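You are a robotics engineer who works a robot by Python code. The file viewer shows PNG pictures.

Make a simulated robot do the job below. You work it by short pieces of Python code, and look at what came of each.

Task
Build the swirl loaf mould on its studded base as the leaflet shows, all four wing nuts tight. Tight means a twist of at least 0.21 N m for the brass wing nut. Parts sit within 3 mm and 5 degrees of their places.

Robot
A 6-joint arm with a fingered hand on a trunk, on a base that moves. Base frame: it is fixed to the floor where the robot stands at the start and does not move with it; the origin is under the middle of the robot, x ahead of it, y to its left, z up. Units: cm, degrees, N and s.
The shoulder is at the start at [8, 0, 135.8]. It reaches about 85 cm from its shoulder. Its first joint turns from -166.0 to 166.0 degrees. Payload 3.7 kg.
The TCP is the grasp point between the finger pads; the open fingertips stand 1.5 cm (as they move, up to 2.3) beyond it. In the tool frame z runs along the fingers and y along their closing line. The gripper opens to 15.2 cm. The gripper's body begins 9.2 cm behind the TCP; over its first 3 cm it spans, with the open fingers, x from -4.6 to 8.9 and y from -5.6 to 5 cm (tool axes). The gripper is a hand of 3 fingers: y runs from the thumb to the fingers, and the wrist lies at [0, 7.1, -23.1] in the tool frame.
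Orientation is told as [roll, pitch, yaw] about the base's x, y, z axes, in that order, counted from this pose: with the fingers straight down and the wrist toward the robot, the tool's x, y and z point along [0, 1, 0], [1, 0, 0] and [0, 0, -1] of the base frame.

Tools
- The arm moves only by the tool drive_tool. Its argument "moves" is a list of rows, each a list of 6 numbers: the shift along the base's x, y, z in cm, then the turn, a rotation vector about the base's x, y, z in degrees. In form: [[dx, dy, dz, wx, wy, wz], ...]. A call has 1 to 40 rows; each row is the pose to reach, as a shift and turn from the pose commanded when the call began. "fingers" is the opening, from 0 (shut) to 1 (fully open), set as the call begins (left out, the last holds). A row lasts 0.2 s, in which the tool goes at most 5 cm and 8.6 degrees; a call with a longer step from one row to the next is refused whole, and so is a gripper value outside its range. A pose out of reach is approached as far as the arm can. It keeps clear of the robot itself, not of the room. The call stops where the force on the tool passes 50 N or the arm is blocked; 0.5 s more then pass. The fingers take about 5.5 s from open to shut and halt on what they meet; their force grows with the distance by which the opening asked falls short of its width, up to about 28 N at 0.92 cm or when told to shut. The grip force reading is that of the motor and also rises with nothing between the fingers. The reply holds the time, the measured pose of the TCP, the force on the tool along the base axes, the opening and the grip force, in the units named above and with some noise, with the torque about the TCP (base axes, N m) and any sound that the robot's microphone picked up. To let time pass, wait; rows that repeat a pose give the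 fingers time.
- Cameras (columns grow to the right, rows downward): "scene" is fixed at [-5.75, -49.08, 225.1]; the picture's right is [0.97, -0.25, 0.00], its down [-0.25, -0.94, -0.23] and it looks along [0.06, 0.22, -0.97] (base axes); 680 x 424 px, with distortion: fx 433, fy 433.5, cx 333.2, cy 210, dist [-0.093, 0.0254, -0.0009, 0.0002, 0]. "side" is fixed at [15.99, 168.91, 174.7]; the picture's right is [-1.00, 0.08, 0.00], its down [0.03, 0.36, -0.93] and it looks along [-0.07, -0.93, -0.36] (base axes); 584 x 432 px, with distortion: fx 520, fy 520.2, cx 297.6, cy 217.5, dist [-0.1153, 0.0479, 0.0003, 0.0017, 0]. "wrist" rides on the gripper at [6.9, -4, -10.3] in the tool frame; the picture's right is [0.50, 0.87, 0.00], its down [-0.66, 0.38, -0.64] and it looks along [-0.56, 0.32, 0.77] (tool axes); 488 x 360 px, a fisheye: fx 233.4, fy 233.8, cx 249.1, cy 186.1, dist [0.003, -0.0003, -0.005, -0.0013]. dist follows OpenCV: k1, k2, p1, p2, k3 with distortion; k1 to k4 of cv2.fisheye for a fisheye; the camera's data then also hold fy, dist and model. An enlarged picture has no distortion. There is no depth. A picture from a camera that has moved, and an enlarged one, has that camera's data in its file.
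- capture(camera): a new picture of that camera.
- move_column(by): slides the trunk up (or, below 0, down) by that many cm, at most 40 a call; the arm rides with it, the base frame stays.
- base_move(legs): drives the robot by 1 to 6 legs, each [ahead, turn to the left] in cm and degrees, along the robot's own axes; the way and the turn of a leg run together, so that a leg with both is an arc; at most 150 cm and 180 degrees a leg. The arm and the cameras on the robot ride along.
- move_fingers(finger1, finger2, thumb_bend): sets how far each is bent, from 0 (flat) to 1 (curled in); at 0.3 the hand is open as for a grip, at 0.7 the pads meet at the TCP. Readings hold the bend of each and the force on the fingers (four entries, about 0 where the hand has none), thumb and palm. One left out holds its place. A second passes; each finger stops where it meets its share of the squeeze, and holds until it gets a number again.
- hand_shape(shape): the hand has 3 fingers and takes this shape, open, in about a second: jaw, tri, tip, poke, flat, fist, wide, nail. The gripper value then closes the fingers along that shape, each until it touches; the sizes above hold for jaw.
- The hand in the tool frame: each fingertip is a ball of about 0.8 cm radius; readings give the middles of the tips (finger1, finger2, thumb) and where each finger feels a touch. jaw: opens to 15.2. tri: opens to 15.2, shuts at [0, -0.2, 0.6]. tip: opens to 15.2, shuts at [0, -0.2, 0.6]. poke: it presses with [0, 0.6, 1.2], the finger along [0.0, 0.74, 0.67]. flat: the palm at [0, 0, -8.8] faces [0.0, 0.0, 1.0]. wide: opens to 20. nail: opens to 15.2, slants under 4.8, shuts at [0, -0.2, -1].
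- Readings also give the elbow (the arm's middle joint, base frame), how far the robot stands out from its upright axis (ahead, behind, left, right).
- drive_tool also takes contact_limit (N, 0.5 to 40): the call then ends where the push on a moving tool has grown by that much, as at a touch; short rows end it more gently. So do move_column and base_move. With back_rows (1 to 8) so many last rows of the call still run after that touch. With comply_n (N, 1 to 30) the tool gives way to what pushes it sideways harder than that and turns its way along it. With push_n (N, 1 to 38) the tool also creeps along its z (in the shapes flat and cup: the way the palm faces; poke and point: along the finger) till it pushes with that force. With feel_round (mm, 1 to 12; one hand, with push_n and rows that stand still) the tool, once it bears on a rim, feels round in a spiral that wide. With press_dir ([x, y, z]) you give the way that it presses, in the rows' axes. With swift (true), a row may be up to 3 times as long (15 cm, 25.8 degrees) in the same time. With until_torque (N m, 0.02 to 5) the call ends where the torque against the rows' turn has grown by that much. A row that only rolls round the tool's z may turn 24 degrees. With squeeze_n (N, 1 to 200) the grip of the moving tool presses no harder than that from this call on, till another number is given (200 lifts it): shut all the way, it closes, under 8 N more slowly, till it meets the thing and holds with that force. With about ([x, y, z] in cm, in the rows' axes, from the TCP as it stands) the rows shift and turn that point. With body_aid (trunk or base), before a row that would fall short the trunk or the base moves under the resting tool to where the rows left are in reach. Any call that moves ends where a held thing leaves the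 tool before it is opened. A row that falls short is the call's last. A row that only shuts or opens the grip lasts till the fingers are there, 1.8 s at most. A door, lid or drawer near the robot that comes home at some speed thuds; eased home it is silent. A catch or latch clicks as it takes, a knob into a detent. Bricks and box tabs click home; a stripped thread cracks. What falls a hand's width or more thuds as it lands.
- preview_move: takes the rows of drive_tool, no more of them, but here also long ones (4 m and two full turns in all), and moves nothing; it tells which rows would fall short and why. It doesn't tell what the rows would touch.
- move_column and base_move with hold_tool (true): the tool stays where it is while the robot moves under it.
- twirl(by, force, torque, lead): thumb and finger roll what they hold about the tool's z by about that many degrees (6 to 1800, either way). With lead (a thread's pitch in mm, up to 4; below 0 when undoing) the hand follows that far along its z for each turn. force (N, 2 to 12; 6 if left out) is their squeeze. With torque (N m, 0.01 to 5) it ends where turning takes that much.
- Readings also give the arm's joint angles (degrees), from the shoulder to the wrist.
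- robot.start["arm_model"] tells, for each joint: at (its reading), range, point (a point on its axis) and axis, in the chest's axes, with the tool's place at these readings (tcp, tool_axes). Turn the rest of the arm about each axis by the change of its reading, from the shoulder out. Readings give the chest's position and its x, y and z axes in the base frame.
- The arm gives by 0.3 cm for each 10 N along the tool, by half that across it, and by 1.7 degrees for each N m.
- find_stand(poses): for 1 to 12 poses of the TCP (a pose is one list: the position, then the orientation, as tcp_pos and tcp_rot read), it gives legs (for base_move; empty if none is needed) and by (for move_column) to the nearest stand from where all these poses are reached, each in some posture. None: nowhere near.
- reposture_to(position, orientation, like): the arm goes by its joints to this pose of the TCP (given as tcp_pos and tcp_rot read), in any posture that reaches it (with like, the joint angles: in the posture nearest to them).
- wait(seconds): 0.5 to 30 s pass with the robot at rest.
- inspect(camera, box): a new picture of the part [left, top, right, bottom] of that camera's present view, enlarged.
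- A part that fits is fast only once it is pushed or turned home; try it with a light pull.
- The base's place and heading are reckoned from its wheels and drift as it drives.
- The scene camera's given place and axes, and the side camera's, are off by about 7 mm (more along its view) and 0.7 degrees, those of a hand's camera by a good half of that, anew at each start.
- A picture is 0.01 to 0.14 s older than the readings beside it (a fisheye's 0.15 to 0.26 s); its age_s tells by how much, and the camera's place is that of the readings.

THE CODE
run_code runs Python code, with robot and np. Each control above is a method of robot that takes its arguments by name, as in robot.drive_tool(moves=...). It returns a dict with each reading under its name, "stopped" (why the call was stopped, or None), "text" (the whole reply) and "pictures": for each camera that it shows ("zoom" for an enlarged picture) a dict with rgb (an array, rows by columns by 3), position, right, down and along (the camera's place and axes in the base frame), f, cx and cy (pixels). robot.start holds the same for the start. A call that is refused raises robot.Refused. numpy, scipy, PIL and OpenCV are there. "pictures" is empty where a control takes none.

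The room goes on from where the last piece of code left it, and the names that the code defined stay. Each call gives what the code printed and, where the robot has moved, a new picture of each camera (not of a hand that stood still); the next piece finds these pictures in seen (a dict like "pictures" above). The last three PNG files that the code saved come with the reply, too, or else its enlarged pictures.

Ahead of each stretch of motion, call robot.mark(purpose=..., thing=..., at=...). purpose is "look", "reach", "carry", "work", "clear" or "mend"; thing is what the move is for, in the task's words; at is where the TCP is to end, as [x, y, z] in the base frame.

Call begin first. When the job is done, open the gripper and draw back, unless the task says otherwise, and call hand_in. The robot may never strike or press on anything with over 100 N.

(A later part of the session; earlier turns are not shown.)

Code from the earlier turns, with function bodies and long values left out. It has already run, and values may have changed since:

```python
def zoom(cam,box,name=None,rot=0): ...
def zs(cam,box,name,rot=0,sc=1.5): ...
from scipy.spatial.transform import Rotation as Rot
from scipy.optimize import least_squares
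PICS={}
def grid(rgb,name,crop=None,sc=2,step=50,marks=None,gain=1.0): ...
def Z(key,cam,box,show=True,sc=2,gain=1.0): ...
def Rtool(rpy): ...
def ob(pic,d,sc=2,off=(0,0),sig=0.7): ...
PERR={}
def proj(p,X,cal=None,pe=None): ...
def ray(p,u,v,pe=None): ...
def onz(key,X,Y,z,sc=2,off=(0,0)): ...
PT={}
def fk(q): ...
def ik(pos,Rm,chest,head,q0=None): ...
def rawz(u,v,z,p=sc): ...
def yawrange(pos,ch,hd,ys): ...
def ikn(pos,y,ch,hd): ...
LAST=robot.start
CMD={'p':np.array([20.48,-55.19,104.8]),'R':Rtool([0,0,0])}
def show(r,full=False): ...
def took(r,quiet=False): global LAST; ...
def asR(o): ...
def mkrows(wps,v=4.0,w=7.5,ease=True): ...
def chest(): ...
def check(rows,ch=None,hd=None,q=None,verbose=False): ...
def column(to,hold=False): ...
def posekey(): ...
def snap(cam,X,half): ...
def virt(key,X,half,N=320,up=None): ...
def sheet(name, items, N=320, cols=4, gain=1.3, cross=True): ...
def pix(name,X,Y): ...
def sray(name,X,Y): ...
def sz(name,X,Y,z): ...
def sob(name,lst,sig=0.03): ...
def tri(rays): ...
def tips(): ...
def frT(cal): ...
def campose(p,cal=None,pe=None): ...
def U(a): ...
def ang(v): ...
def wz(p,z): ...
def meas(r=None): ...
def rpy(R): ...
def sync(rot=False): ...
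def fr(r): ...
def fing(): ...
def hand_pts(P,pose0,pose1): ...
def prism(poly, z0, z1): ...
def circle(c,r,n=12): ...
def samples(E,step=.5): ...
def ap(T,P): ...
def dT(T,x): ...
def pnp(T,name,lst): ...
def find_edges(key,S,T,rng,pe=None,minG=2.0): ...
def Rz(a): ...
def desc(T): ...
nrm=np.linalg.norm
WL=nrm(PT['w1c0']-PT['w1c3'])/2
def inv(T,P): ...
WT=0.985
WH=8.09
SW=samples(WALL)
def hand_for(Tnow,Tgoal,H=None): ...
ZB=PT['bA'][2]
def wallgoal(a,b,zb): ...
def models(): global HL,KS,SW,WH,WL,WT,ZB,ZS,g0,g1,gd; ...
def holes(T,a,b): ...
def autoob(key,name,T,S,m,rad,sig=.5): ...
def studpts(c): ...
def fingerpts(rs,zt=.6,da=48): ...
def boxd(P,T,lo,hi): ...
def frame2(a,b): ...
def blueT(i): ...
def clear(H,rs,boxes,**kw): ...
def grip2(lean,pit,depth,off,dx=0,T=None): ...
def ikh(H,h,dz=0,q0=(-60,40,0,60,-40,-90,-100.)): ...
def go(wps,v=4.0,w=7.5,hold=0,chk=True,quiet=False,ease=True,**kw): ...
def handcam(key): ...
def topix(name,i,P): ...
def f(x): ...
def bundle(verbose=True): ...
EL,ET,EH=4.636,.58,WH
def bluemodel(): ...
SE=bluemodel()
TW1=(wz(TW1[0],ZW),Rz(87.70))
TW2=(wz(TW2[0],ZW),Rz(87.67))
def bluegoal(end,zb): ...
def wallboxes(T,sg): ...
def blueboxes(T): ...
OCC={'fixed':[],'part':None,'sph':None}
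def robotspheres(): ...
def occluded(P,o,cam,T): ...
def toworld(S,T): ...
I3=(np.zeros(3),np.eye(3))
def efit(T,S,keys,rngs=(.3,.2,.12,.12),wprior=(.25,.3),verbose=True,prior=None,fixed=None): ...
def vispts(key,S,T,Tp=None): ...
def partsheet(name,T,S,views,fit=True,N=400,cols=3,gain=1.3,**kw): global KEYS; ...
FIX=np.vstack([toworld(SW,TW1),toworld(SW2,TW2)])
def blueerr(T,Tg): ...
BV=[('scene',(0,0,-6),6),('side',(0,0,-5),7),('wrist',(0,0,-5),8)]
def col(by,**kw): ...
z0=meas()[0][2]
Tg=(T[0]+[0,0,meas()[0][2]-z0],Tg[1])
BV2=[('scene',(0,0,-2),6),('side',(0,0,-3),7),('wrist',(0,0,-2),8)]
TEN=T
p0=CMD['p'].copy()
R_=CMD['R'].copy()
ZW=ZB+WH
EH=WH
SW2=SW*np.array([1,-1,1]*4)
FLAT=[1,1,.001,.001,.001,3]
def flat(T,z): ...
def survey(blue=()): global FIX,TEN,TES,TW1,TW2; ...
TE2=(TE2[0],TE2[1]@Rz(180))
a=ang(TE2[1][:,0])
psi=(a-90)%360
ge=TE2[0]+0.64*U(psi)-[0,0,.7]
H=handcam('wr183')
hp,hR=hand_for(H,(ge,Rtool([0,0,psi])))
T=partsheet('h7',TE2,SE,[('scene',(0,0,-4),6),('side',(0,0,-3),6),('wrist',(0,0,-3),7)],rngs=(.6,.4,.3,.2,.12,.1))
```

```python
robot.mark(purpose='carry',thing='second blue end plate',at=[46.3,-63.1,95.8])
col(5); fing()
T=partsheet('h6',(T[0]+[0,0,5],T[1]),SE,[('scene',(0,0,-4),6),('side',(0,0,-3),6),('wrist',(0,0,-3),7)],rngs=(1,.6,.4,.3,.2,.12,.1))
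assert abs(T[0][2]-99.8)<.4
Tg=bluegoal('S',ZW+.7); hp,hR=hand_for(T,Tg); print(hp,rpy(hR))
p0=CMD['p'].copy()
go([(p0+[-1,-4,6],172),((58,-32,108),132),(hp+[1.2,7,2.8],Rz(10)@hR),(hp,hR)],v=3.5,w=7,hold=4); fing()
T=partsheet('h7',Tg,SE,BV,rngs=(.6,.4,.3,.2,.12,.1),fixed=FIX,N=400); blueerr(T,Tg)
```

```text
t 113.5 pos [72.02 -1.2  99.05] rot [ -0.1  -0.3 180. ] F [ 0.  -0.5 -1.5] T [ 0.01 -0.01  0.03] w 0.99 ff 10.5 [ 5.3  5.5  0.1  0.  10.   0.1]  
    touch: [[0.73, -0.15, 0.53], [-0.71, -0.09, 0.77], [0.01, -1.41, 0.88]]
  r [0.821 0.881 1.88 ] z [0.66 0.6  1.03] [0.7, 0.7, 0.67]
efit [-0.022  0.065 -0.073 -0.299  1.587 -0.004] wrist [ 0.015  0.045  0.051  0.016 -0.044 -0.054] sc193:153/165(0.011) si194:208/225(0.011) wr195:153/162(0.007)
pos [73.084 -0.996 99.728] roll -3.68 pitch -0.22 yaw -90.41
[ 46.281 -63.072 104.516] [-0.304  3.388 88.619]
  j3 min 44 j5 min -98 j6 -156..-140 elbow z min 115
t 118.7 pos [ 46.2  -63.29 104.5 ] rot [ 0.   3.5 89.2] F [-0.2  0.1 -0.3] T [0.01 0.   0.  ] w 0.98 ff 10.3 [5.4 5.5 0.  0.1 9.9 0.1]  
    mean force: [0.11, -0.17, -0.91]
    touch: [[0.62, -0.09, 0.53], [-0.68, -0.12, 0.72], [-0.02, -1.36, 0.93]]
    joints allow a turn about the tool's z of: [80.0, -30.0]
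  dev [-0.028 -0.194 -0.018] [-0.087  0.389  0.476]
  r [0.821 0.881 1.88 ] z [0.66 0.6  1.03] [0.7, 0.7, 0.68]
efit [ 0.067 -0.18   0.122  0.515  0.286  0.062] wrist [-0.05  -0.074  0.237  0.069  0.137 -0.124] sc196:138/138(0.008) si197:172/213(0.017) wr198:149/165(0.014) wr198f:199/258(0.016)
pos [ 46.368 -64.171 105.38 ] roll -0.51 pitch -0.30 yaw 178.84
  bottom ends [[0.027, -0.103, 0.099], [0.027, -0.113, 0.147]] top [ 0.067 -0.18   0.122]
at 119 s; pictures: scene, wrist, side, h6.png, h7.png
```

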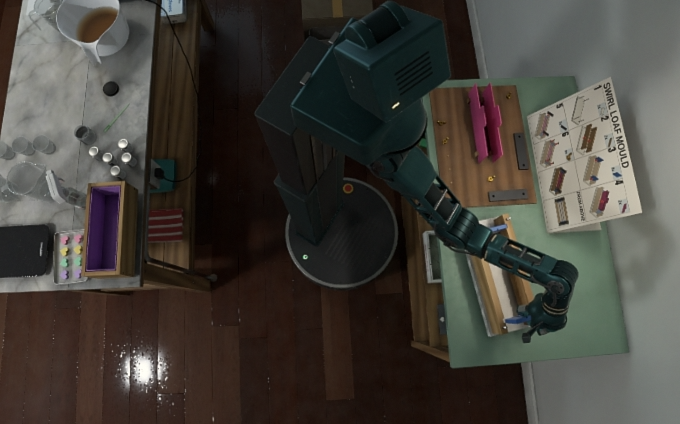

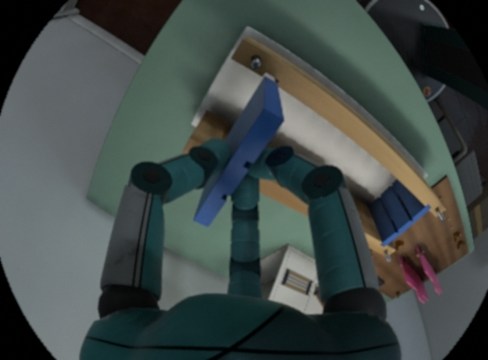

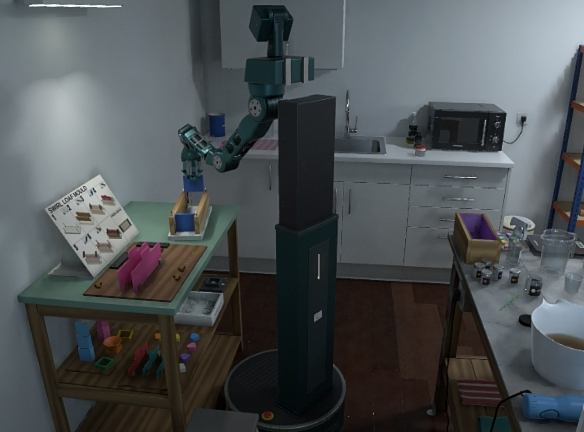

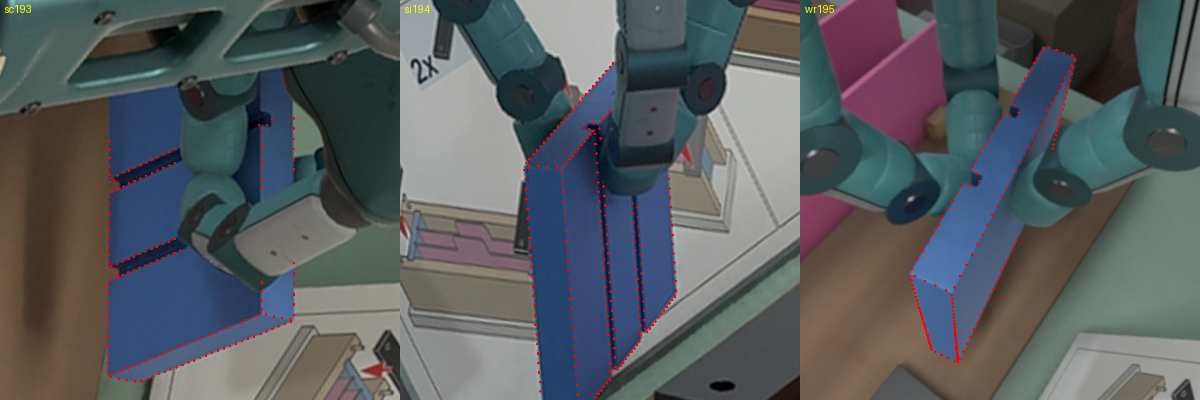

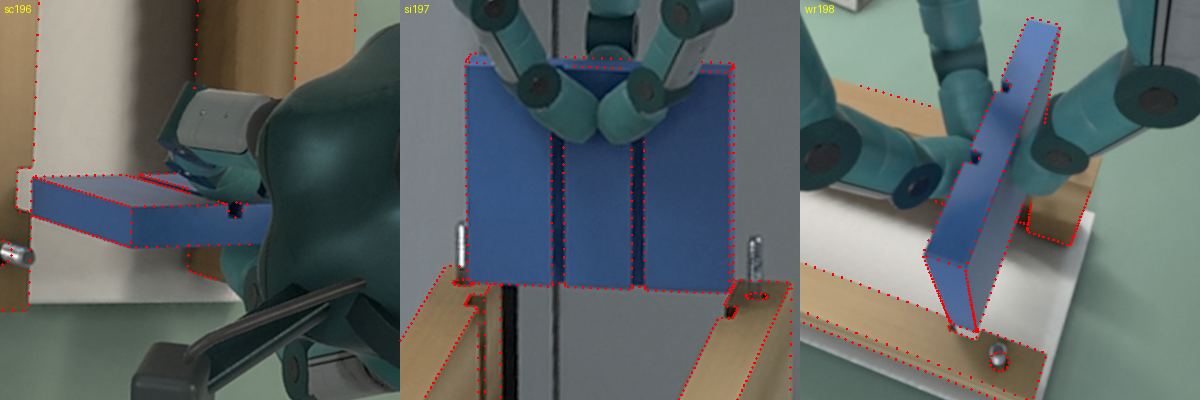

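```python
def bottomerr(T,Tg): return np.array([(ap(T,(s*EL,0,-EH))-ap(Tg,(s*EL,0,-EH)))[:2] for s in (-1,1)])
Tg=bluegoal('S',ZW+.25); hp,hR=hand_for(T,Tg)
go([(hp,hR)],v=.4,w=1,hold=3)
T=partsheet('h6',Tg,SE,BV,rngs=(.3,.2,.12,.1),fixed=FIX,N=400); blueerr(T,Tg)
if abs(bottomerr(T,Tg)).max()<.065:
    z0=meas()[0][2]; col(-1.5,contact_limit=2.5)
    T=partsheet('h7',(T[0]+[0,0,meas()[0][2]-z0],Tg[1]),SE,BV,rngs=(.4,.3,.2,.12,.1),fixed=FIX,N=400); blueerr(T,bluegoal('S',ZW))
```

```text
j3 min 77 j5 min -81 j6 -139..-139 elbow z min 119
t 119.8 pos [ 46.14 -62.97 103.92] rot [-0.3  4.2 89.1] F [ 0.2 -0.2  0. ] T [ 0.02  0.01 -0.02] w 0.98 ff 9.7 [5.4 5.6 0.  0.1 9.9 0. ]  
    mean force: [0.1, 0.1, -0.82]
    touch: [[0.73, -0.06, 0.61], [-0.71, -0.15, 0.63], [0.02, -1.43, 0.9]]
    joints allow a turn about the tool's z of: [80.0, -30.0]
  dev [-0.01  -0.1    0.009] [-0.231  0.358  0.517]
efit [ 0.058  0.04   0.03  -0.123 -0.059  0.114] wrist [-0.082 -0.073  0.14  -0.097  0.187 -0.036] sc199:135/140(0.009) si200:180/213(0.016) wr201:151/163(0.014) wr201f:185/224(0.015)
pos [ 46.359 -63.95  104.838] roll 0.12 pitch 0.06 yaw 178.89
  bottom ends [[0.067, 0.032, 0.035], [0.066, 0.014, 0.025]] top [0.058 0.04  0.03 ]
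at 120 s; pictures: scene, wrist, side, h6.png
```

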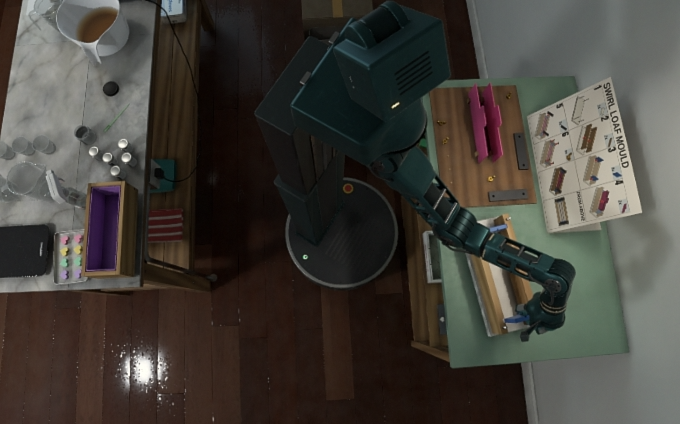

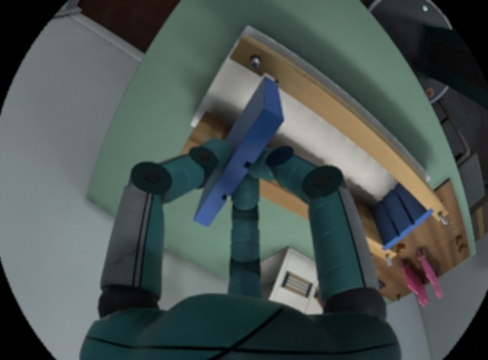

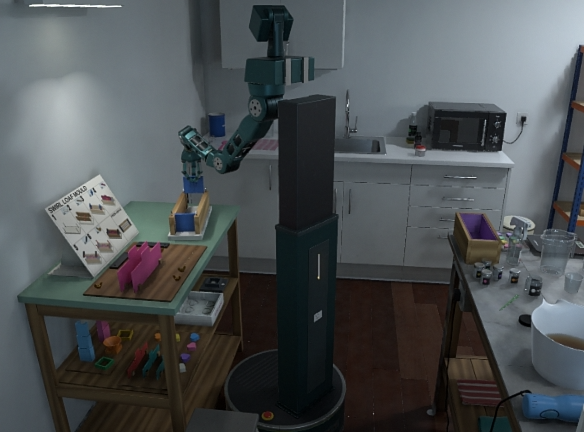

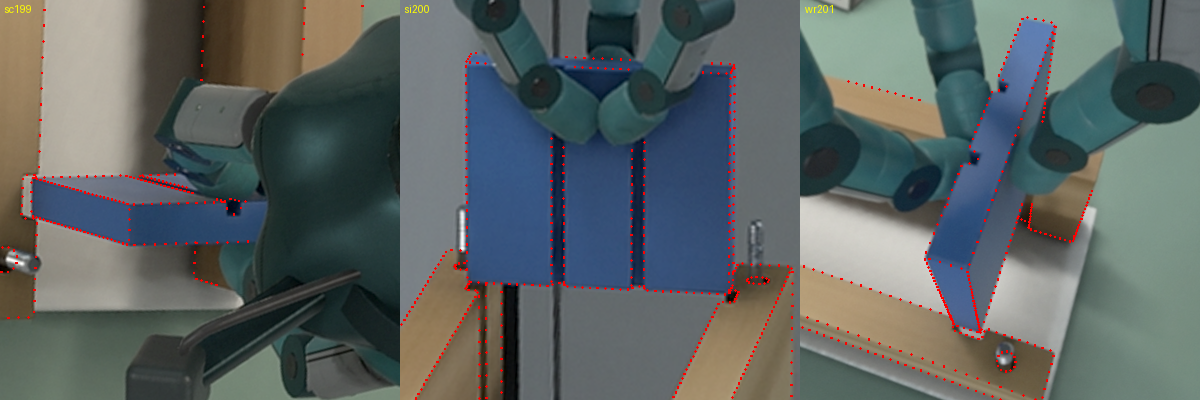

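```python
z0=meas()[0][2]; col(-(T[0][2]-ZW)-.08,contact_limit=3); fing()
T=partsheet('h7',(T[0]+[0,0,meas()[0][2]-z0],Tg[1]),SE,BV2,rngs=(.4,.3,.2,.12,.1),fixed=FIX,N=400); blueerr(T,bluegoal('S',ZB))
if abs(T[0][2]-ZW)<.15:
    robot.mark(purpose='clear',thing='second blue end plate',at=(CMD['p']+[0,0,6]).tolist())
    took(robot.move_fingers(finger1=0.665,finger2=0.665,thumb_bend=0.605)); fing()
```

```text
t 125.6 pos [ 46.21 -63.14  95.69] rot [-0.3  4.2 89.1] F [-0.4  0.7  1.6] T [-0.02 -0.03  0.01] w 0.98 ff 11.2 [ 5.8  6.1  0.1  0.1 10.2  0. ]  
    touch: [[0.74, -0.07, 0.59], [-0.71, -0.06, 0.66], [-0.02, -1.37, 0.9]]
  r [0.821 0.81  1.88 ] z [0.66 0.59 1.03] [0.7, 0.7, 0.67]
efit [ 0.022 -0.048 -0.099 -0.159 -0.001  0.21 ] wrist [-0.076  0.041  0.005 -0.138  0.037 -0.036] sc202:62/68(0.013) si203:87/114(0.018) wr204:92/102(0.015) wr204f:200/225(0.008)
pos [ 46.381 -63.998  96.535] roll 0.16 pitch 0.00 yaw 178.99
  bottom ends [[0.081, -0.013, 0.03], [0.08, -0.047, 0.029]] top [ 0.081 -0.007  0.03 ]
t 126.9 pos [ 46.22 -63.19  95.56] rot [-0.2  4.1 89.2] F [ 0.6 -0.2 -0.1] T [ 0.01 -0.05  0.01] w 2.3 ff 0.0 [0.1 0.1 0.  0.  0.1 0. ]  
    mean force: [-0.03, 0.22, 0.5]
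  r [1.57  1.45  2.741] z [0.57 0.6  0.7 ] [0.67, 0.67, 0.6]
at 127 s; pictures: scene, wrist, side, h7.png
```

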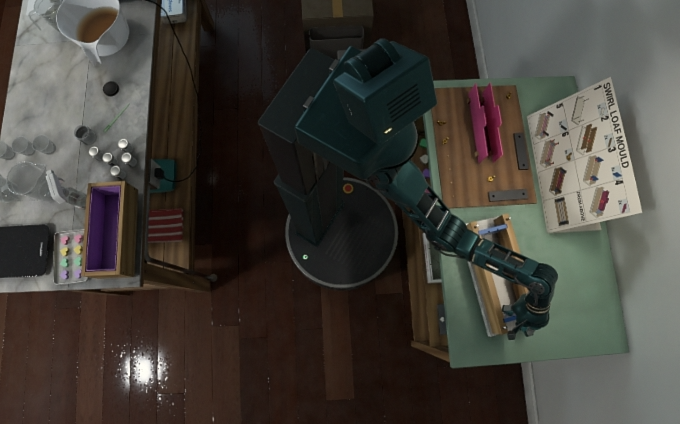

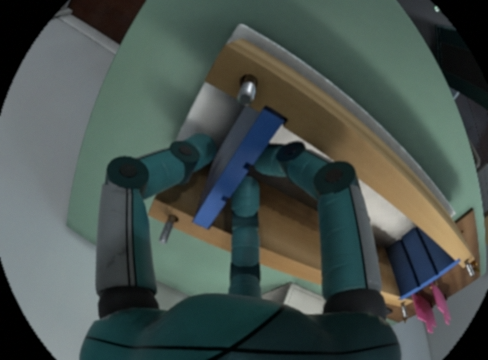

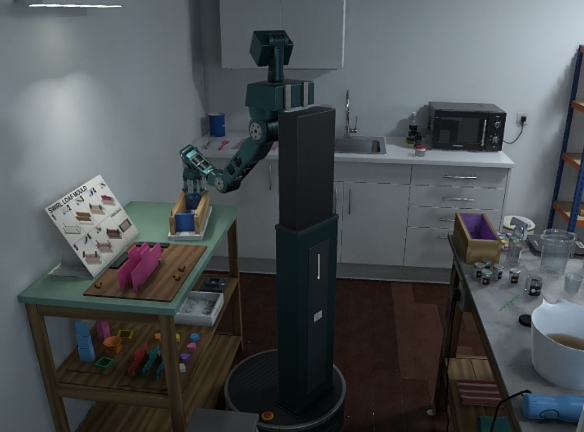

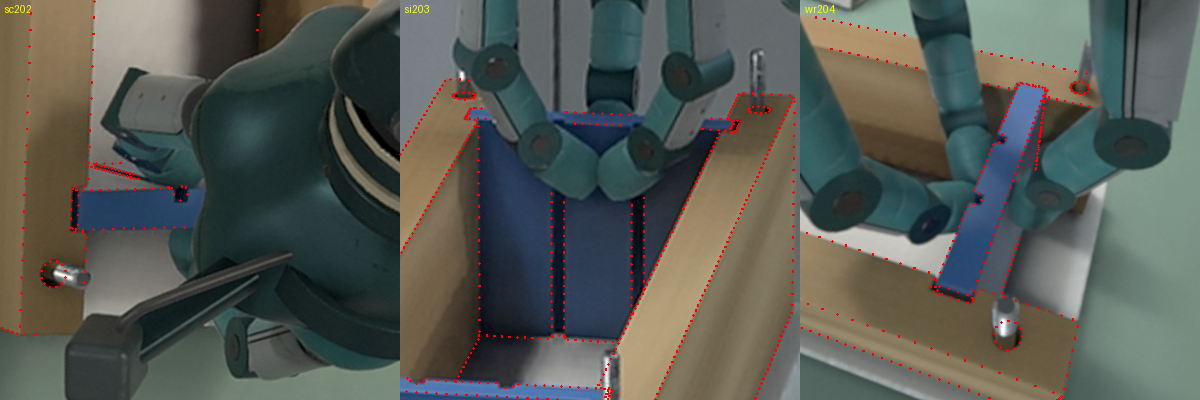

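```python
TES=T
col(6)
TP1=frame2('p1n','p1s'); TP2=frame2('p2n','p2s'); print(desc(TP1),nrm(PT['p1n']-PT['p1s']),nrm(PT['p2n']-PT['p2s']),PT['trSE'][2])
a=ang(TP1[1][:,0]); gp=TP1[0]-0.25*U(a+90)+[0,0,2.7-.6]; psi=a+30
robot.mark(purpose='reach',thing='first pink divider',at=gp.tolist())
p0=CMD['p'].copy()
go([(p0+[2,9,1.5],97),((55,-28,103),115),(gp+[-.3,-4,4],psi+3),(gp+[0,0,2.8],psi)],hold=4,fingers=fr(2.1)); fing()
survey('NS')
PL,PTK,PH,TB,TH=13.11,.15,7.86,3.6,2.68
def pinkmodel():
    rc=.7; arc=lambda cx,a0,a1:[(cx+rc*np.cos(t),TH-rc+rc*np.sin(t)) for t in np.radians(np.linspace(a0,a1,4))]
    E=prism([(-PL,-PH),(PL,-PH),(PL,0),(TB,0)]+arc(TB-rc,0,90)+arc(-TB+rc,90,180)+[(-TB,0),(-PL,0)],-PTK,PTK)
    M=np.array([[1,0,0],[0,0,-1],[0,1,0.]]); return toworld(samples(E),(np.zeros(3),M))
SP=pinkmodel()
def pinkboxes(T): return [(T,np.array([-PL,-PTK,-PH]),np.array([PL,PTK,0])),(T,np.array([-TB,-PTK,-1]),np.array([TB,PTK,TH-.2]))]
OCC['part']=pinkboxes
T=partsheet('h7',TP1,SP,[('scene',(-10,0,-4),6),('side',(10,0,-4),6),('wrist',(0,0,0),6),('side',(0,0,0),5),('wrist',(10,0,-4),6),('wrist',(-9,0,-4),6)],rngs=(.3,.2,.12,.08))
```

```text
t 128.2 pos [ 46.29 -63.04 101.61] rot [-0.2  4.1 89.2] F [0.8 0.8 0. ] T [0.02 0.01 0.06] w 2.3 ff 0.1 [0.1 0.  0.  0.  0.  0. ]  
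pos [57.2   -0.729 94.522] roll 0.00 pitch 0.00 yaw 78.64 26.226770891148313 26.237168108311295 86.67221852078245
  j3 min 73 j5 min -113 j6 -145..-95 elbow z min 112
t 132.2 pos [57.52 -1.   99.51] rot [  0.3   0.2 109.2] F [1.3 0.5 0.2] T [0.   0.   0.01] w 2.63 ff 0.1 [0.  0.  0.  0.  0.1 0. ]  
    mean force: [-0.04, 0.22, -0.09]
    joints allow a turn about the tool's z of: [0.0, -80.0]
  dev [ 0.097 -0.197  0.115] [-0.257  0.218  0.547]
  r [2.203 2.182 2.18 ] z [0.56 0.51 0.59] [0.63, 0.63, 0.63]
efit [ 0.     0.001 -0.    -0.    -0.     0.   ] wrist [0. 0. 0. 0. 0. 0.] sc205:145/154(0.009) sc206:133/135(0.010)
efit [ 0.017 -0.005  0.     0.    -0.     0.08 ] wrist [0. 0. 0. 0. 0. 0.] sc205:148/165(0.014) sc206:144/166(0.010)
  hole-stud N [ -0.108  -0.08  -10.196] S [ -0.097  -0.08  -10.196]
  hole-stud N [ -0.069   0.104 -10.197] S [  0.015   0.101 -10.202]
efit [-0.002 -0.    -0.    -0.    -0.     0.045] wrist [0. 0. 0. 0. 0. 0.] sc206:213/222(0.010)
pos [ 47.378 -37.166  96.505] roll -0.00 pitch -0.00 yaw -1.08
efit [ 0.013 -0.01  -0.     0.    -0.    -0.226] wrist [0. 0. 0. 0. 0. 0.] sc205:211/227(0.008)
pos [ 46.395 -64.008  96.505] roll -0.00 pitch 0.00 yaw 178.76
efit [ 0.026  0.032  0.061  0.16   1.445 -0.096] wrist [-0.08   0.082 -0.064  0.086 -0.307 -0.104] sc207:100/134(0.023) si208:188/220(0.009) wr209:144/158(0.009) si210:198/224(0.008) wr211:87/94(0.007) wr212:111/112(0.007)
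pos [57.227 -0.698 94.583] roll 1.45 pitch 0.13 yaw 78.55
at 132 s; pictures: scene, wrist, side, sv.png, h7.png
```

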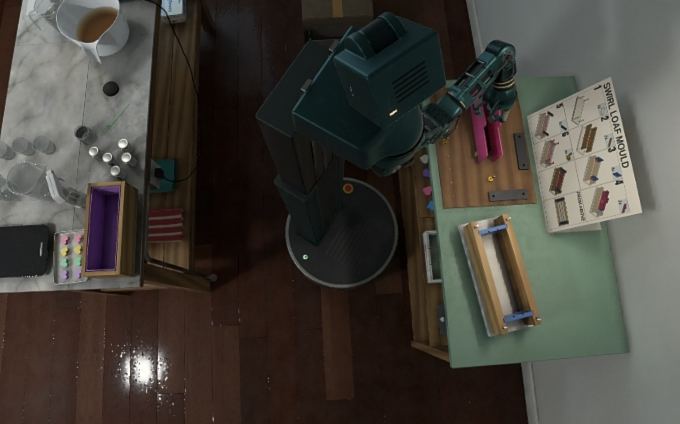

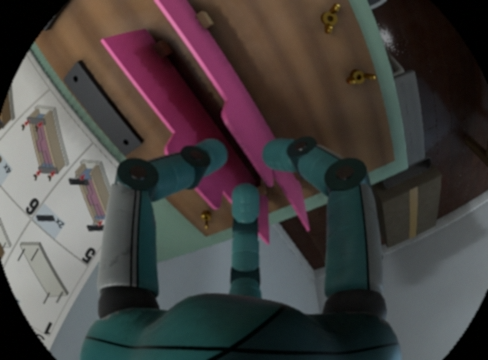

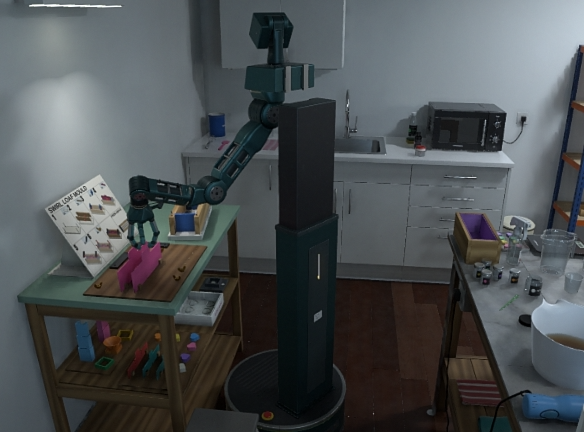

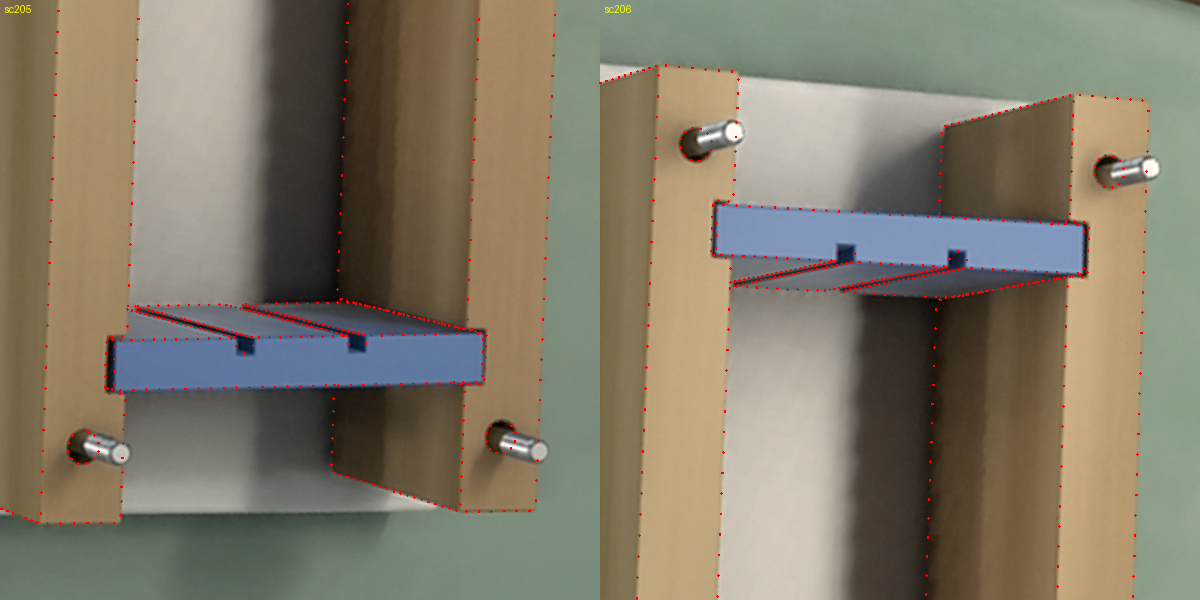

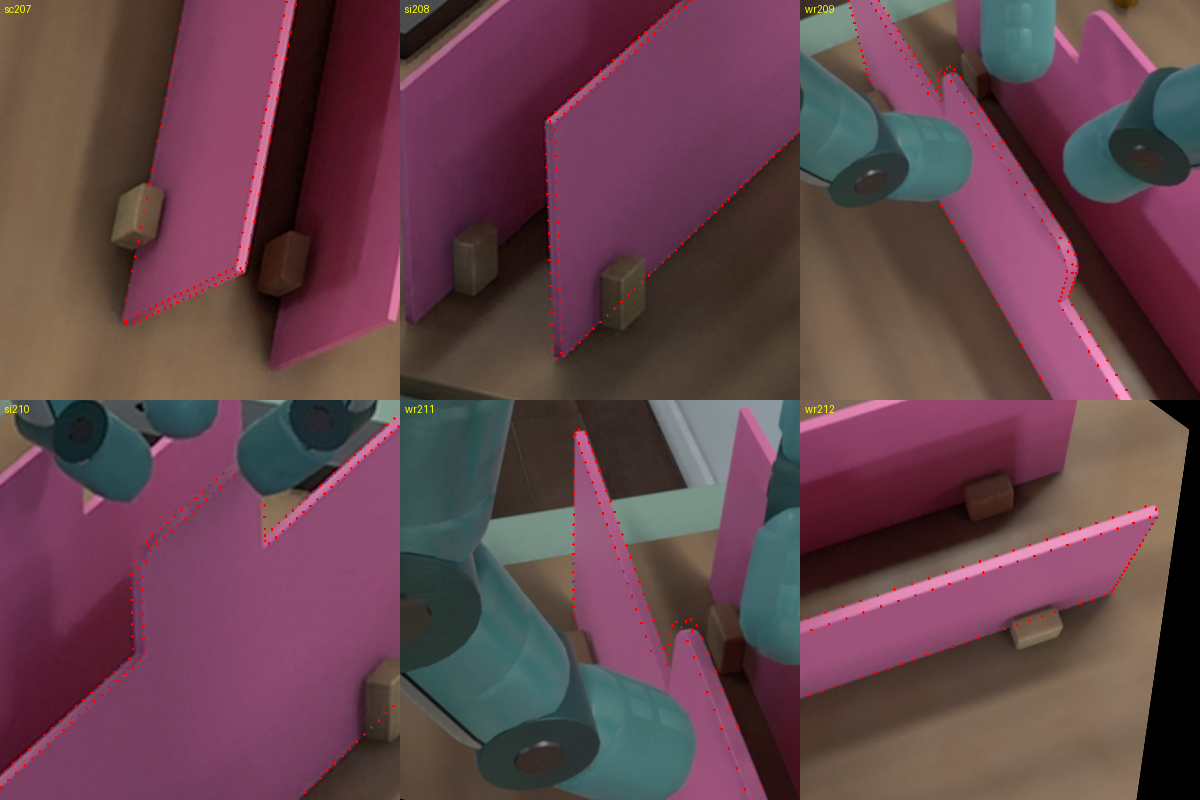

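```python
def pinkmodel(PL,PTK,PH,TB,TH,rc=.9):
    arc=lambda cx,a0,a1:[(cx+rc*np.cos(t),TH-rc+rc*np.sin(t)) for t in np.radians(np.linspace(a0,a1,4))]
    E=prism([(-PL,-PH),(PL,-PH),(PL,0),(TB,0)]+arc(TB-rc,0,90)+arc(-TB+rc,90,180)+[(-TB,0),(-PL,0)],-PTK,PTK)
    M=np.array([[1,0,0],[0,0,-1],[0,1,0.]]); return toworld(samples(E),(np.zeros(3),M))
dims=np.array([13.11,.15,7.86,3.6,2.5]); keys=list(KEYS)
for it in range(3):
    SP=pinkmodel(*dims); T=efit(T,SP,keys,rngs=(.12,.08))
    A=[];b=[]
    for k in keys:
        pe=PERR.get(PICS[k].get('pose')); S_=SP[~occluded(ap(T,SP[:,:3]),campose(PICS[k])[0],PICS[k]['cam'],T)]
        for i,Q,n,o in find_edges(k,S_,T,.12,pe,1.):
            m=S_[i,:3]; nl=n@T[1]; P=ap(T,m)
            A.append(np.r_[nl[0]*np.sign(m[0])*(abs(m[0])>12),nl[1]*np.sign(m[1]),-nl[2]*(m[2]<-7),nl[0]*np.sign(m[0])*(m[2]>0.01),nl[2]*(m[2]>1.5),n,np.cross(P-T[0],n)/10,n*(PICS[k]['cam']=='wrist')]); b.append((Q-P)@n)
    A=np.array(A);b=np.array(b); x=least_squares(lambda x:np.r_[A@x-b,.1*x],np.zeros(A.shape[1]),loss='cauchy',f_scale=.025).x; dims+=x[:5]; print(dims)
PL,PTK,PH,TB,TH=dims; SP=pinkmodel(*dims); T=efit(T,SP,keys,rngs=(.12,.08)); print(desc(T))
def pinkgoal(side,zb):
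    a=ap(TEN,(side*1.4175,-.21,0)); b=ap(TES,(-side*1.4175,-.21,0)); print('slot length',nrm(a-b))
    return (wz((a+b)/2,zb+PH),Rz(ang(a-b)))
print(desc(pinkgoal(1,ZB)),desc(pinkgoal(-1,ZB)))
```

```text
efit [-0.002  0.004 -0.001 -0.017 -0.032 -0.005] wrist [-0.082  0.074 -0.083  0.096 -0.322 -0.095] sc207:91/132(0.025) si208:180/205(0.007) wr209:123/150(0.010) si210:190/215(0.007) wr211:65/91(0.010) wr212:109/111(0.008)
[13.153  0.138  7.818  3.56   2.526]
efit [ 0.009  0.04  -0.002  0.157  0.313  0.068] wrist [-0.061  0.122 -0.032  0.056 -0.224 -0.04 ] sc207:113/133(0.024) si208:191/214(0.010) wr209:126/154(0.013) si210:202/219(0.008) wr211:78/94(0.020) wr212:106/109(0.005)
[13.174  0.14   7.798  3.532  2.628]
efit [ 0.009 -0.008 -0.005  0.088  0.162  0.042] wrist [-0.025  0.084  0.015  0.124 -0.102 -0.004] sc207:128/134(0.023) si208:195/223(0.011) wr209:138/154(0.010) si210:205/223(0.008) wr211:89/96(0.012) wr212:101/104(0.004)
[13.19   0.139  7.781  3.532  2.698]
efit [-0.001  0.003 -0.005  0.057  0.045  0.037] wrist [-0.027  0.109  0.08   0.1   -0.077  0.002] sc207:126/135(0.020) si208:200/225(0.011) wr209:153/160(0.009) si210:217/227(0.007) wr211:95/98(0.010) wr212:109/111(0.003)
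pos [57.242 -0.658 94.571] roll 1.98 pitch -0.05 yaw 78.69
slot length 26.444167813200842
slot length 26.436232690722903
pos [ 48.304 -50.616  96.234] roll 0.00 pitch 0.00 yaw 87.89 pos [ 45.47  -50.559  96.234] roll 0.00 pitch 0.00 yaw 87.89
at 132 s; pictures: none, as the robot has not moved
```

```python
PL,PTK,PH,TB,TH=13.15,.14,7.82,3.53,2.69; SP=pinkmodel(PL,PTK,PH,TB,TH)
def pinkgrip(T,depth):
    a=ang(T[1][:,0]); return ap(T,(0,0,TH-depth))-0.28*U(a+90)+[0,0,.6],Rtool([0,0,a+30])
G=pinkgrip(T,1.1); H=handcam('wr209'); hp,hR=hand_for(H,G)
go([(hp,hR)],v=1.2,hold=2); print(meas()[0]-G[0])
took(robot.move_fingers(finger1=0.73,finger2=0.69,thumb_bend=0.685)); fing()
PV=[('scene',(-10,0,-4),6),('side',(10,0,-4),6),('wrist',(10,0,-4),6),('wrist',(-6,0,-3),6)]
T=partsheet('h7',T,SP,PV,rngs=(.6,.4,.3,.2,.12,.08),cols=4,N=320)
```

```text
j3 min 68 j5 min -111 j6 -93..-90 elbow z min 116
t 133.3 pos [57.52 -0.77 96.53] rot [  0.3   0.2 108.6] F [-0.2  0.1  0.1] T [-0.04  0.02  0.  ] w 2.63 ff 0.1 [0. 0. 0. 0. 0. 0.]  
    mean force: [-0.01, 0.63, -0.17]
    joints allow a turn about the tool's z of: [10.0, -80.0]
  dev [ 0.045 -0.214  0.074] [-0.395  0.373  0.46 ]
[ 0.019 -0.063 -0.084]
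t 134.6 pos [57.52 -0.77 96.54] rot [  0.3   0.2 108.6] F [-0.4  0.7  0.1] T [ 0.02  0.01 -0.01] w 0.53 ff 2.0 [1.9 1.  0.  0.  1.  0. ]  
    mean force: [-0.05, 0.13, 0.23]
    touch: [[0.39, 0.14, 0.45], [-0.39, 1.02, 0.6], [0.62, -0.89, 0.6]]
  r [1.026 1.176 1.17 ] z [0.45 0.68 0.53] [0.69, 0.68, 0.68]
efit [ 0.017 -0.022 -0.007  0.049  0.019 -0.088] wrist [-0.088  0.146  0.151  0.03  -0.017 -0.109] sc213:106/121(0.021) si214:168/194(0.016) wr215:63/67(0.012) wr216:118/122(0.003)
pos [57.26  -0.68  94.564] roll 2.01 pitch -0.10 yaw 78.60
at 135 s; pictures: scene, wrist, side, h7.png
```

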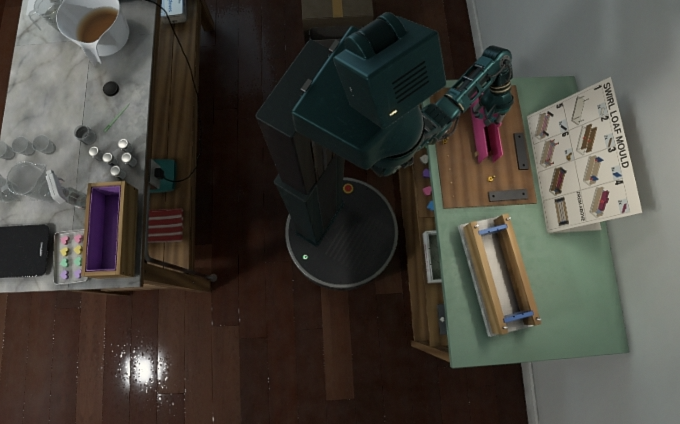

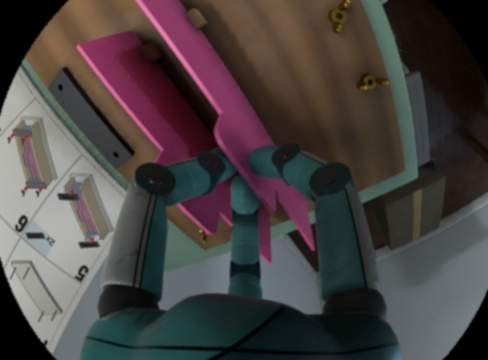

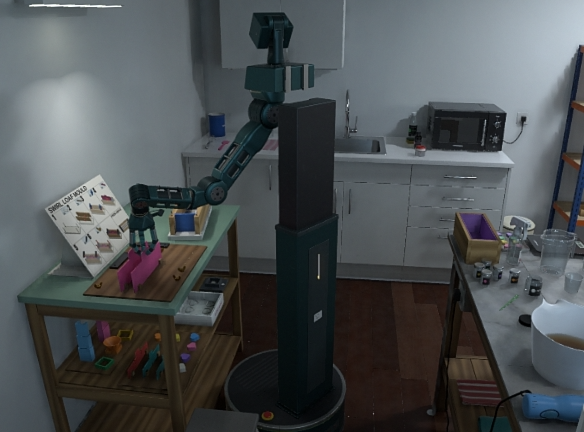

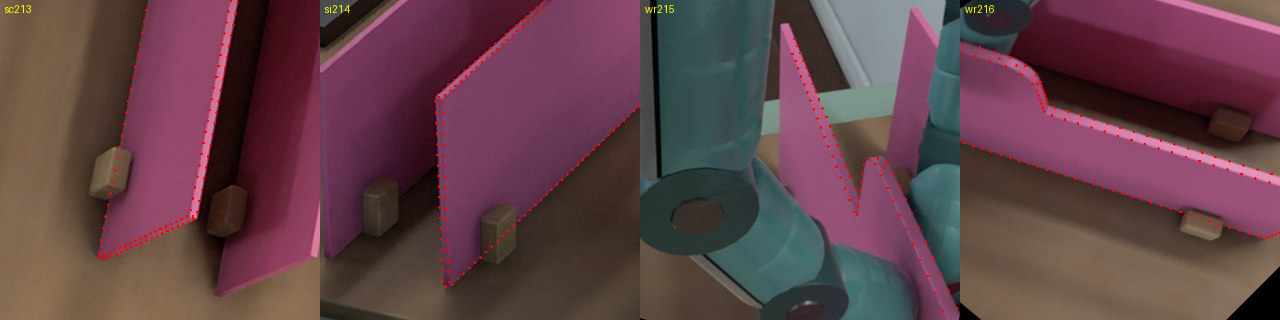

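```python
took(robot.move_fingers(finger1=0.80,finger2=0.715,thumb_bend=0.71)); fing()
T=partsheet('h6',T,SP,PV,rngs=(.6,.4,.3,.2,.12,.08),cols=4,N=320)
if LAST['finger forces'][0]>4.5 and abs(Rot.from_matrix(T[1]).as_euler('xyz',degrees=True)[0])<4:
    robot.mark(purpose='carry',thing='first pink divider',at=[48.6,-50.7,98.3])
    col(5.6); fing()
    T=partsheet('h7',(T[0]+[0,0,5.6],T[1]),SP,PV,rngs=(1,.6,.4,.3,.2,.12,.08),cols=4,N=320)
```

```text
t 135.9 pos [57.53 -0.77 96.53] rot [  0.3   0.2 108.6] F [ 0.3 -0.2  0.2] T [-0.03  0.03 -0.03] w 0.28 ff 5.0 [4.9 3.6 0.  0.1 2.4 0.1]  
    mean force: [-0.19, 0.19, 0.02]
    touch: [[0.45, 0.29, 0.61], [-0.19, 0.6, 0.62], [0.39, -0.52, 0.59]]
  r [1.14  0.756 0.91 ] z [0.5  0.64 0.62] [0.69, 0.7, 0.69]
efit [-0.094  0.01   0.012 -0.157 -0.413  0.11 ] wrist [-0.065  0.126  0.178 -0.021 -0.006 -0.063] sc217:113/122(0.020) si218:169/189(0.014) wr219:66/69(0.013) wr220:117/122(0.003)
pos [57.166 -0.671 94.576] roll 1.57 pitch -0.03 yaw 78.71
t 137.1 pos [ 57.46  -0.8  102.1 ] rot [  0.2   0.2 108.6] F [-0.4  0.1 -0.3] T [ 0.01  0.05 -0.03] w 0.17 ff 4.6 [4.5 0.  0.  0.1 5.3 0.1]  
    touch: [[0.5, 0.25, 0.56], -, [0.21, -0.3, 0.59]]
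  r [1.234 0.756 0.702] z [0.55 0.64 0.59] [0.68, 0.7, 0.7]
efit [ 0.036 -0.01  -0.024  1.379 -0.569 -1.449] wrist [ 0.089 -0.139  0.023 -0.505 -0.047  0.088] sc221:58/99(0.033) si222:112/163(0.021) wr223:90/98(0.013) wr224:112/118(0.005)
pos [ 57.202  -0.681 100.152] roll 1.31 pitch -1.49 yaw 77.27
at 137 s; pictures: scene, wrist, side, h6.png, h7.png
```

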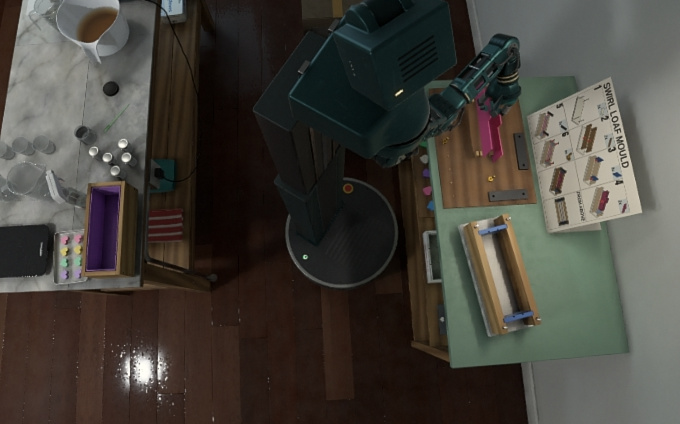

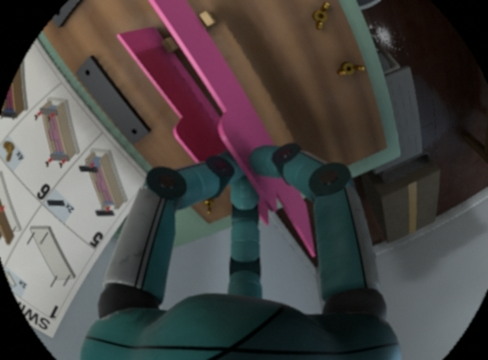

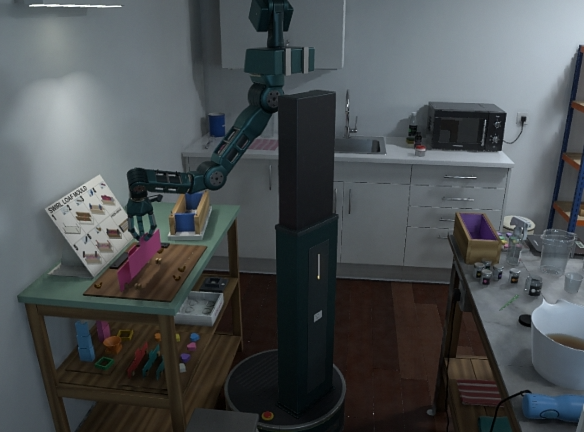

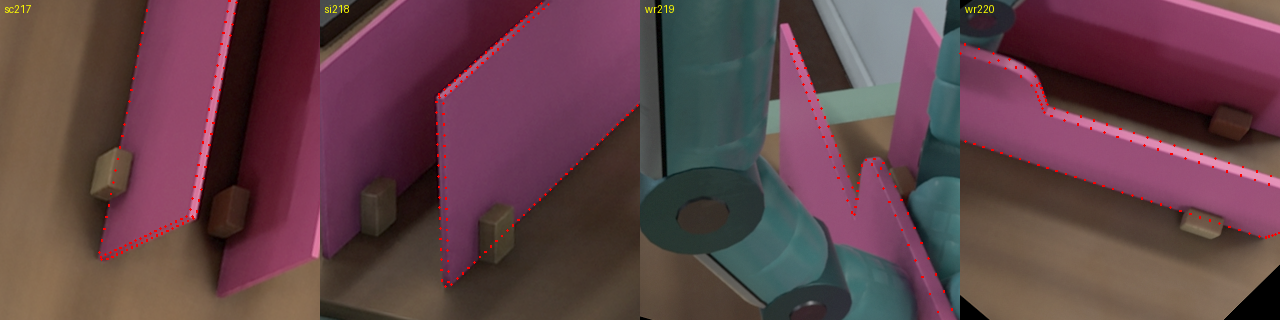

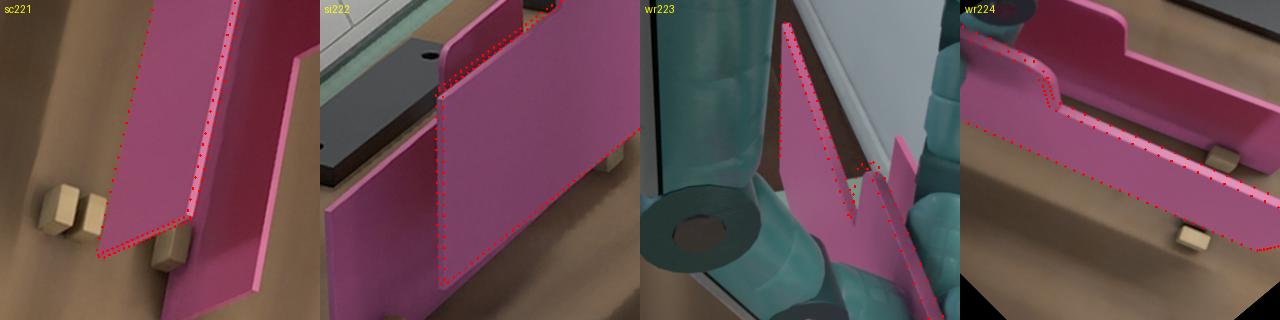

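```python
took(robot.move_fingers(finger1=0.82,finger2=0.735)); fing()
def pinkfit(name,T,views,fixed=None,N=320,coarse=(1,.6,.4,.3)):
    keys=[snap(c,ap(T,m),h) for c,m,h in views]
    S0=SP.copy(); best=None
    def sil(key,S,T):
        o=campose(PICS[key])[0]; V=o-ap(T,S[:,:3]); return (np.sum(S[:,6:9]@T[1].T*V,1)>0)!=(np.sum(S[:,9:]@T[1].T*V,1)>0)
    T1=efit(T,SP,keys,rngs=coarse+(.2,.12,.08),fixed=fixed,verbose=False,wprior=(.2,.25))
    rs=np.random.RandomState(0)
    for it in range(7):
        T2=efit(dT(T1 if best is None else best[1],rs.randn(6)*[.1,.15,.15,.8,.8,.5]*(it>0)),SP,keys,rngs=(.3,.2,.12,.08),fixed=fixed,verbose=False,wprior=(.2,.25)); sc_=0
        for k in keys:
            S_=SP[~occluded(ap(T2,SP[:,:3]),campose(PICS[k])[0],PICS[k]['cam'],T2)]
            sc_+=sum(np.exp(-.5*(((Q-ap(T2,S_[i,:3]))@n)/.03)**2) for i,Q,n,o in find_edges(k,S_,T2,.08,PERR.get(PICS[k].get('pose')),3.))
        if best is None or sc_>best[0]: best=(sc_,T2)
    print('score',best[0])
    return partsheet(name,best[1],SP,[(k,)+v[1:] for k,v in zip(keys,views)],rngs=(.2,.12,.08,.08),fixed=fixed,cols=1280//N,N=N,wprior=(.2,.25))
T=pinkfit('h7',T,PV)
```

```text
t 138.4 pos [ 57.52  -0.75 102.26] rot [  0.2   0.2 108.6] F [ 0.6  0.5 -0.6] T [-0.01 -0.01 -0.01] w 0.27 ff 6.2 [4.3 4.  0.  0.  3.8 0. ]  
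    mean force: [0.35, 0.0, -0.65]
    touch: [[0.44, 0.32, 0.55], [-0.26, 0.27, 0.52], [0.19, -0.46, 0.56]]
  r [1.179 0.922 0.74 ] z [0.6  0.48 0.54] [0.68, 0.7, 0.7]
score 438.50680135081063
efit [-0.003  0.001  0.003 -0.016  0.004 -0.012] wrist [ 0.083  0.076 -0.107  0.07  -0.063  0.321] sc225:114/126(0.014) si226:188/197(0.011) wr227:69/74(0.010) wr228:120/122(0.007)
pos [ 57.196  -0.606 100.155] roll -0.91 pitch -3.12 yaw 78.44
at 138 s; pictures: scene, wrist, side, h7.png
```

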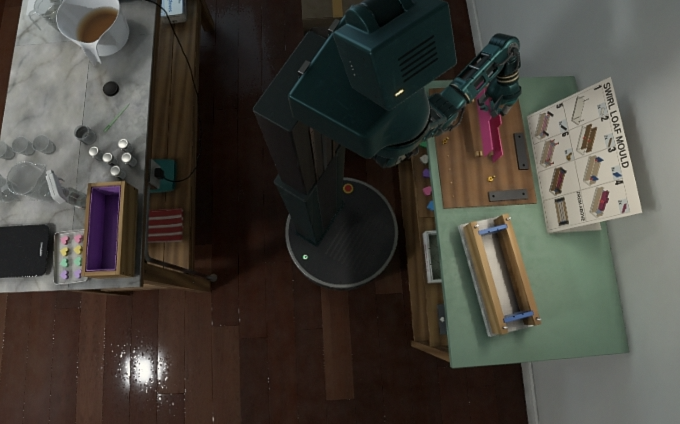

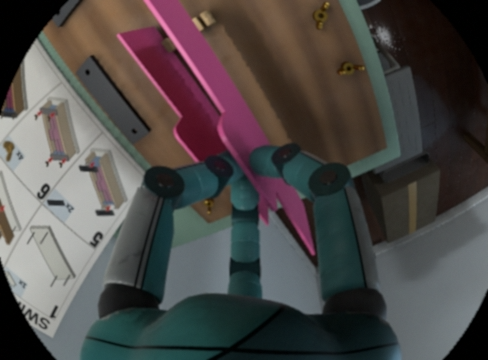

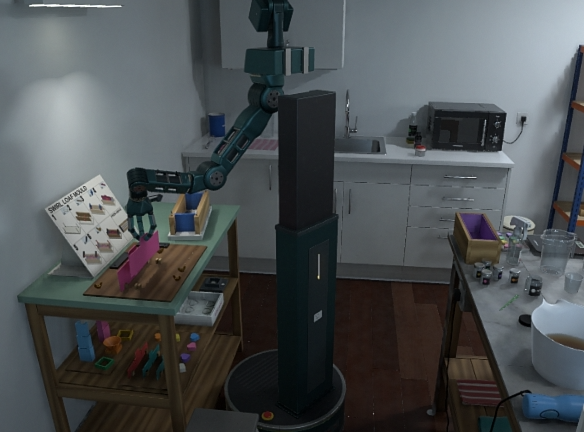

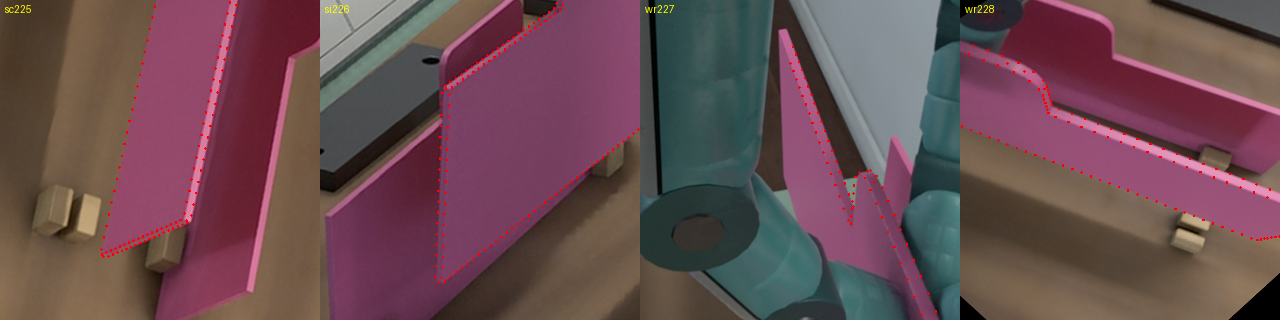

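```python
Tg=pinkgoal(1,ZW+.8); hp,hR=hand_for(T,Tg); print(hp,rpy(hR))
p0=CMD['p'].copy()
wps=[(p0+[-1.5,-6,3.5],113),((53,-19,110.3),122),(hp+[.6,9,2.6],hR),(hp,hR)]
def sweep(wps,T,S,boxes,v=3,w=4):
    H=(CMD['p'],CMD['R']); m={}
    for r in mkrows(wps,v/3,w/3):
        P=hand_pts(ap(T,S[:,:3]),H,dT(H,r))
        for k,b in boxes.items(): m[k]=min(m.get(k,99),round(float(boxd(P,*b)),2))
    print(m); return min(m.values())
OB={c:((PT['t'+c],np.eye(3)),(-.3,-.3,-10),(.3,.3,0)) for c in 'ABCD'}
OB.update(w1=(TW1,(-WL,-WT,-8),(WL,WT,0)),w2=(TW2,(-WL,-WT,-8),(WL,WT,0)),eN=(TEN,(-EL,-ET,-8),(EL,ET,0)),eS=(TES,(-EL,-ET,-8),(EL,ET,0)),p2=(TP2,(-PL,-.3,-8),(PL,.3,2.7)))
assert sweep(wps,T,SP,OB)>.6
go(wps,v=2.6,w=3,hold=5); fing()
def pinkerr(T,Tg):
    e=np.array([inv(Tg,ap(T,(s*PL,0,-PH)))-(s*PL,0,-PH) for s in (1,-1)]); print('  bottom N,S (along,near,up)',e.round(3).tolist()); return e
PV2=[('scene',(-11,0,-5),6),('side',(11,0,-5),6),('side',(-11,0,-5),6),('scene',(11,0,-5),6),('wrist',(11,0,-5),7),('wrist',(-10,0,-5),7)]
T=pinkfit('h7',Tg,PV2,FIX,N=420); pinkerr(T,Tg)
```

```text
slot length 26.444167813200842
[ 48.678 -50.417 107.158] [  2.126   2.17  117.638]
{'A': 6.1, 'B': 1.17, 'C': 6.51, 'D': 3.83, 'w1': 5.58, 'w2': 2.77, 'eN': 0.8, 'eS': 0.8, 'p2': 4.18}
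  j3 min 73 j5 min -113 j6 -160..-94 elbow z min 116
t 143.7 pos [ 48.66 -50.8  107.3 ] rot [  2.3   2.2 118. ] F [0.1 0.4 0.1] T [-0.02  0.    0.  ] w 0.27 ff 4.7 [4.5 4.4 0.1 0.  0.1 0.1]  
    mean force: [0.25, -0.01, -0.6]
    touch: [[0.56, 0.3, 0.5], [-0.21, 0.23, 0.57], -]
    joints allow a turn about the tool's z of: [70.0, -10.0]
  dev [ 0.069 -0.304  0.141] [-0.218  0.163  0.409]
  r [1.179 0.741 0.74 ] z [0.6  0.5  0.54] [0.68, 0.71, 0.69]
score 662.8533883491614
efit [ 0.014 -0.025 -0.041  0.157 -0.087  0.057] wrist [-0.229 -0.136  0.008  0.062 -0.256  0.   ] sc229:106/111(0.011) si230:185/190(0.009) si231:184/193(0.008) sc232:45/56(0.019) wr233:68/72(0.010) wr233f:42/79(0.036) wr234:122/122(0.016) wr234f:142/234(0.031)
pos [ 48.345 -50.868 105.14 ] roll -2.04 pitch 0.21 yaw 88.58
  bottom N,S (along,near,up) [[-0.277, -0.169, -0.028], [-0.275, -0.489, 0.068]]
at 144 s; pictures: scene, wrist, side, h7.png
```

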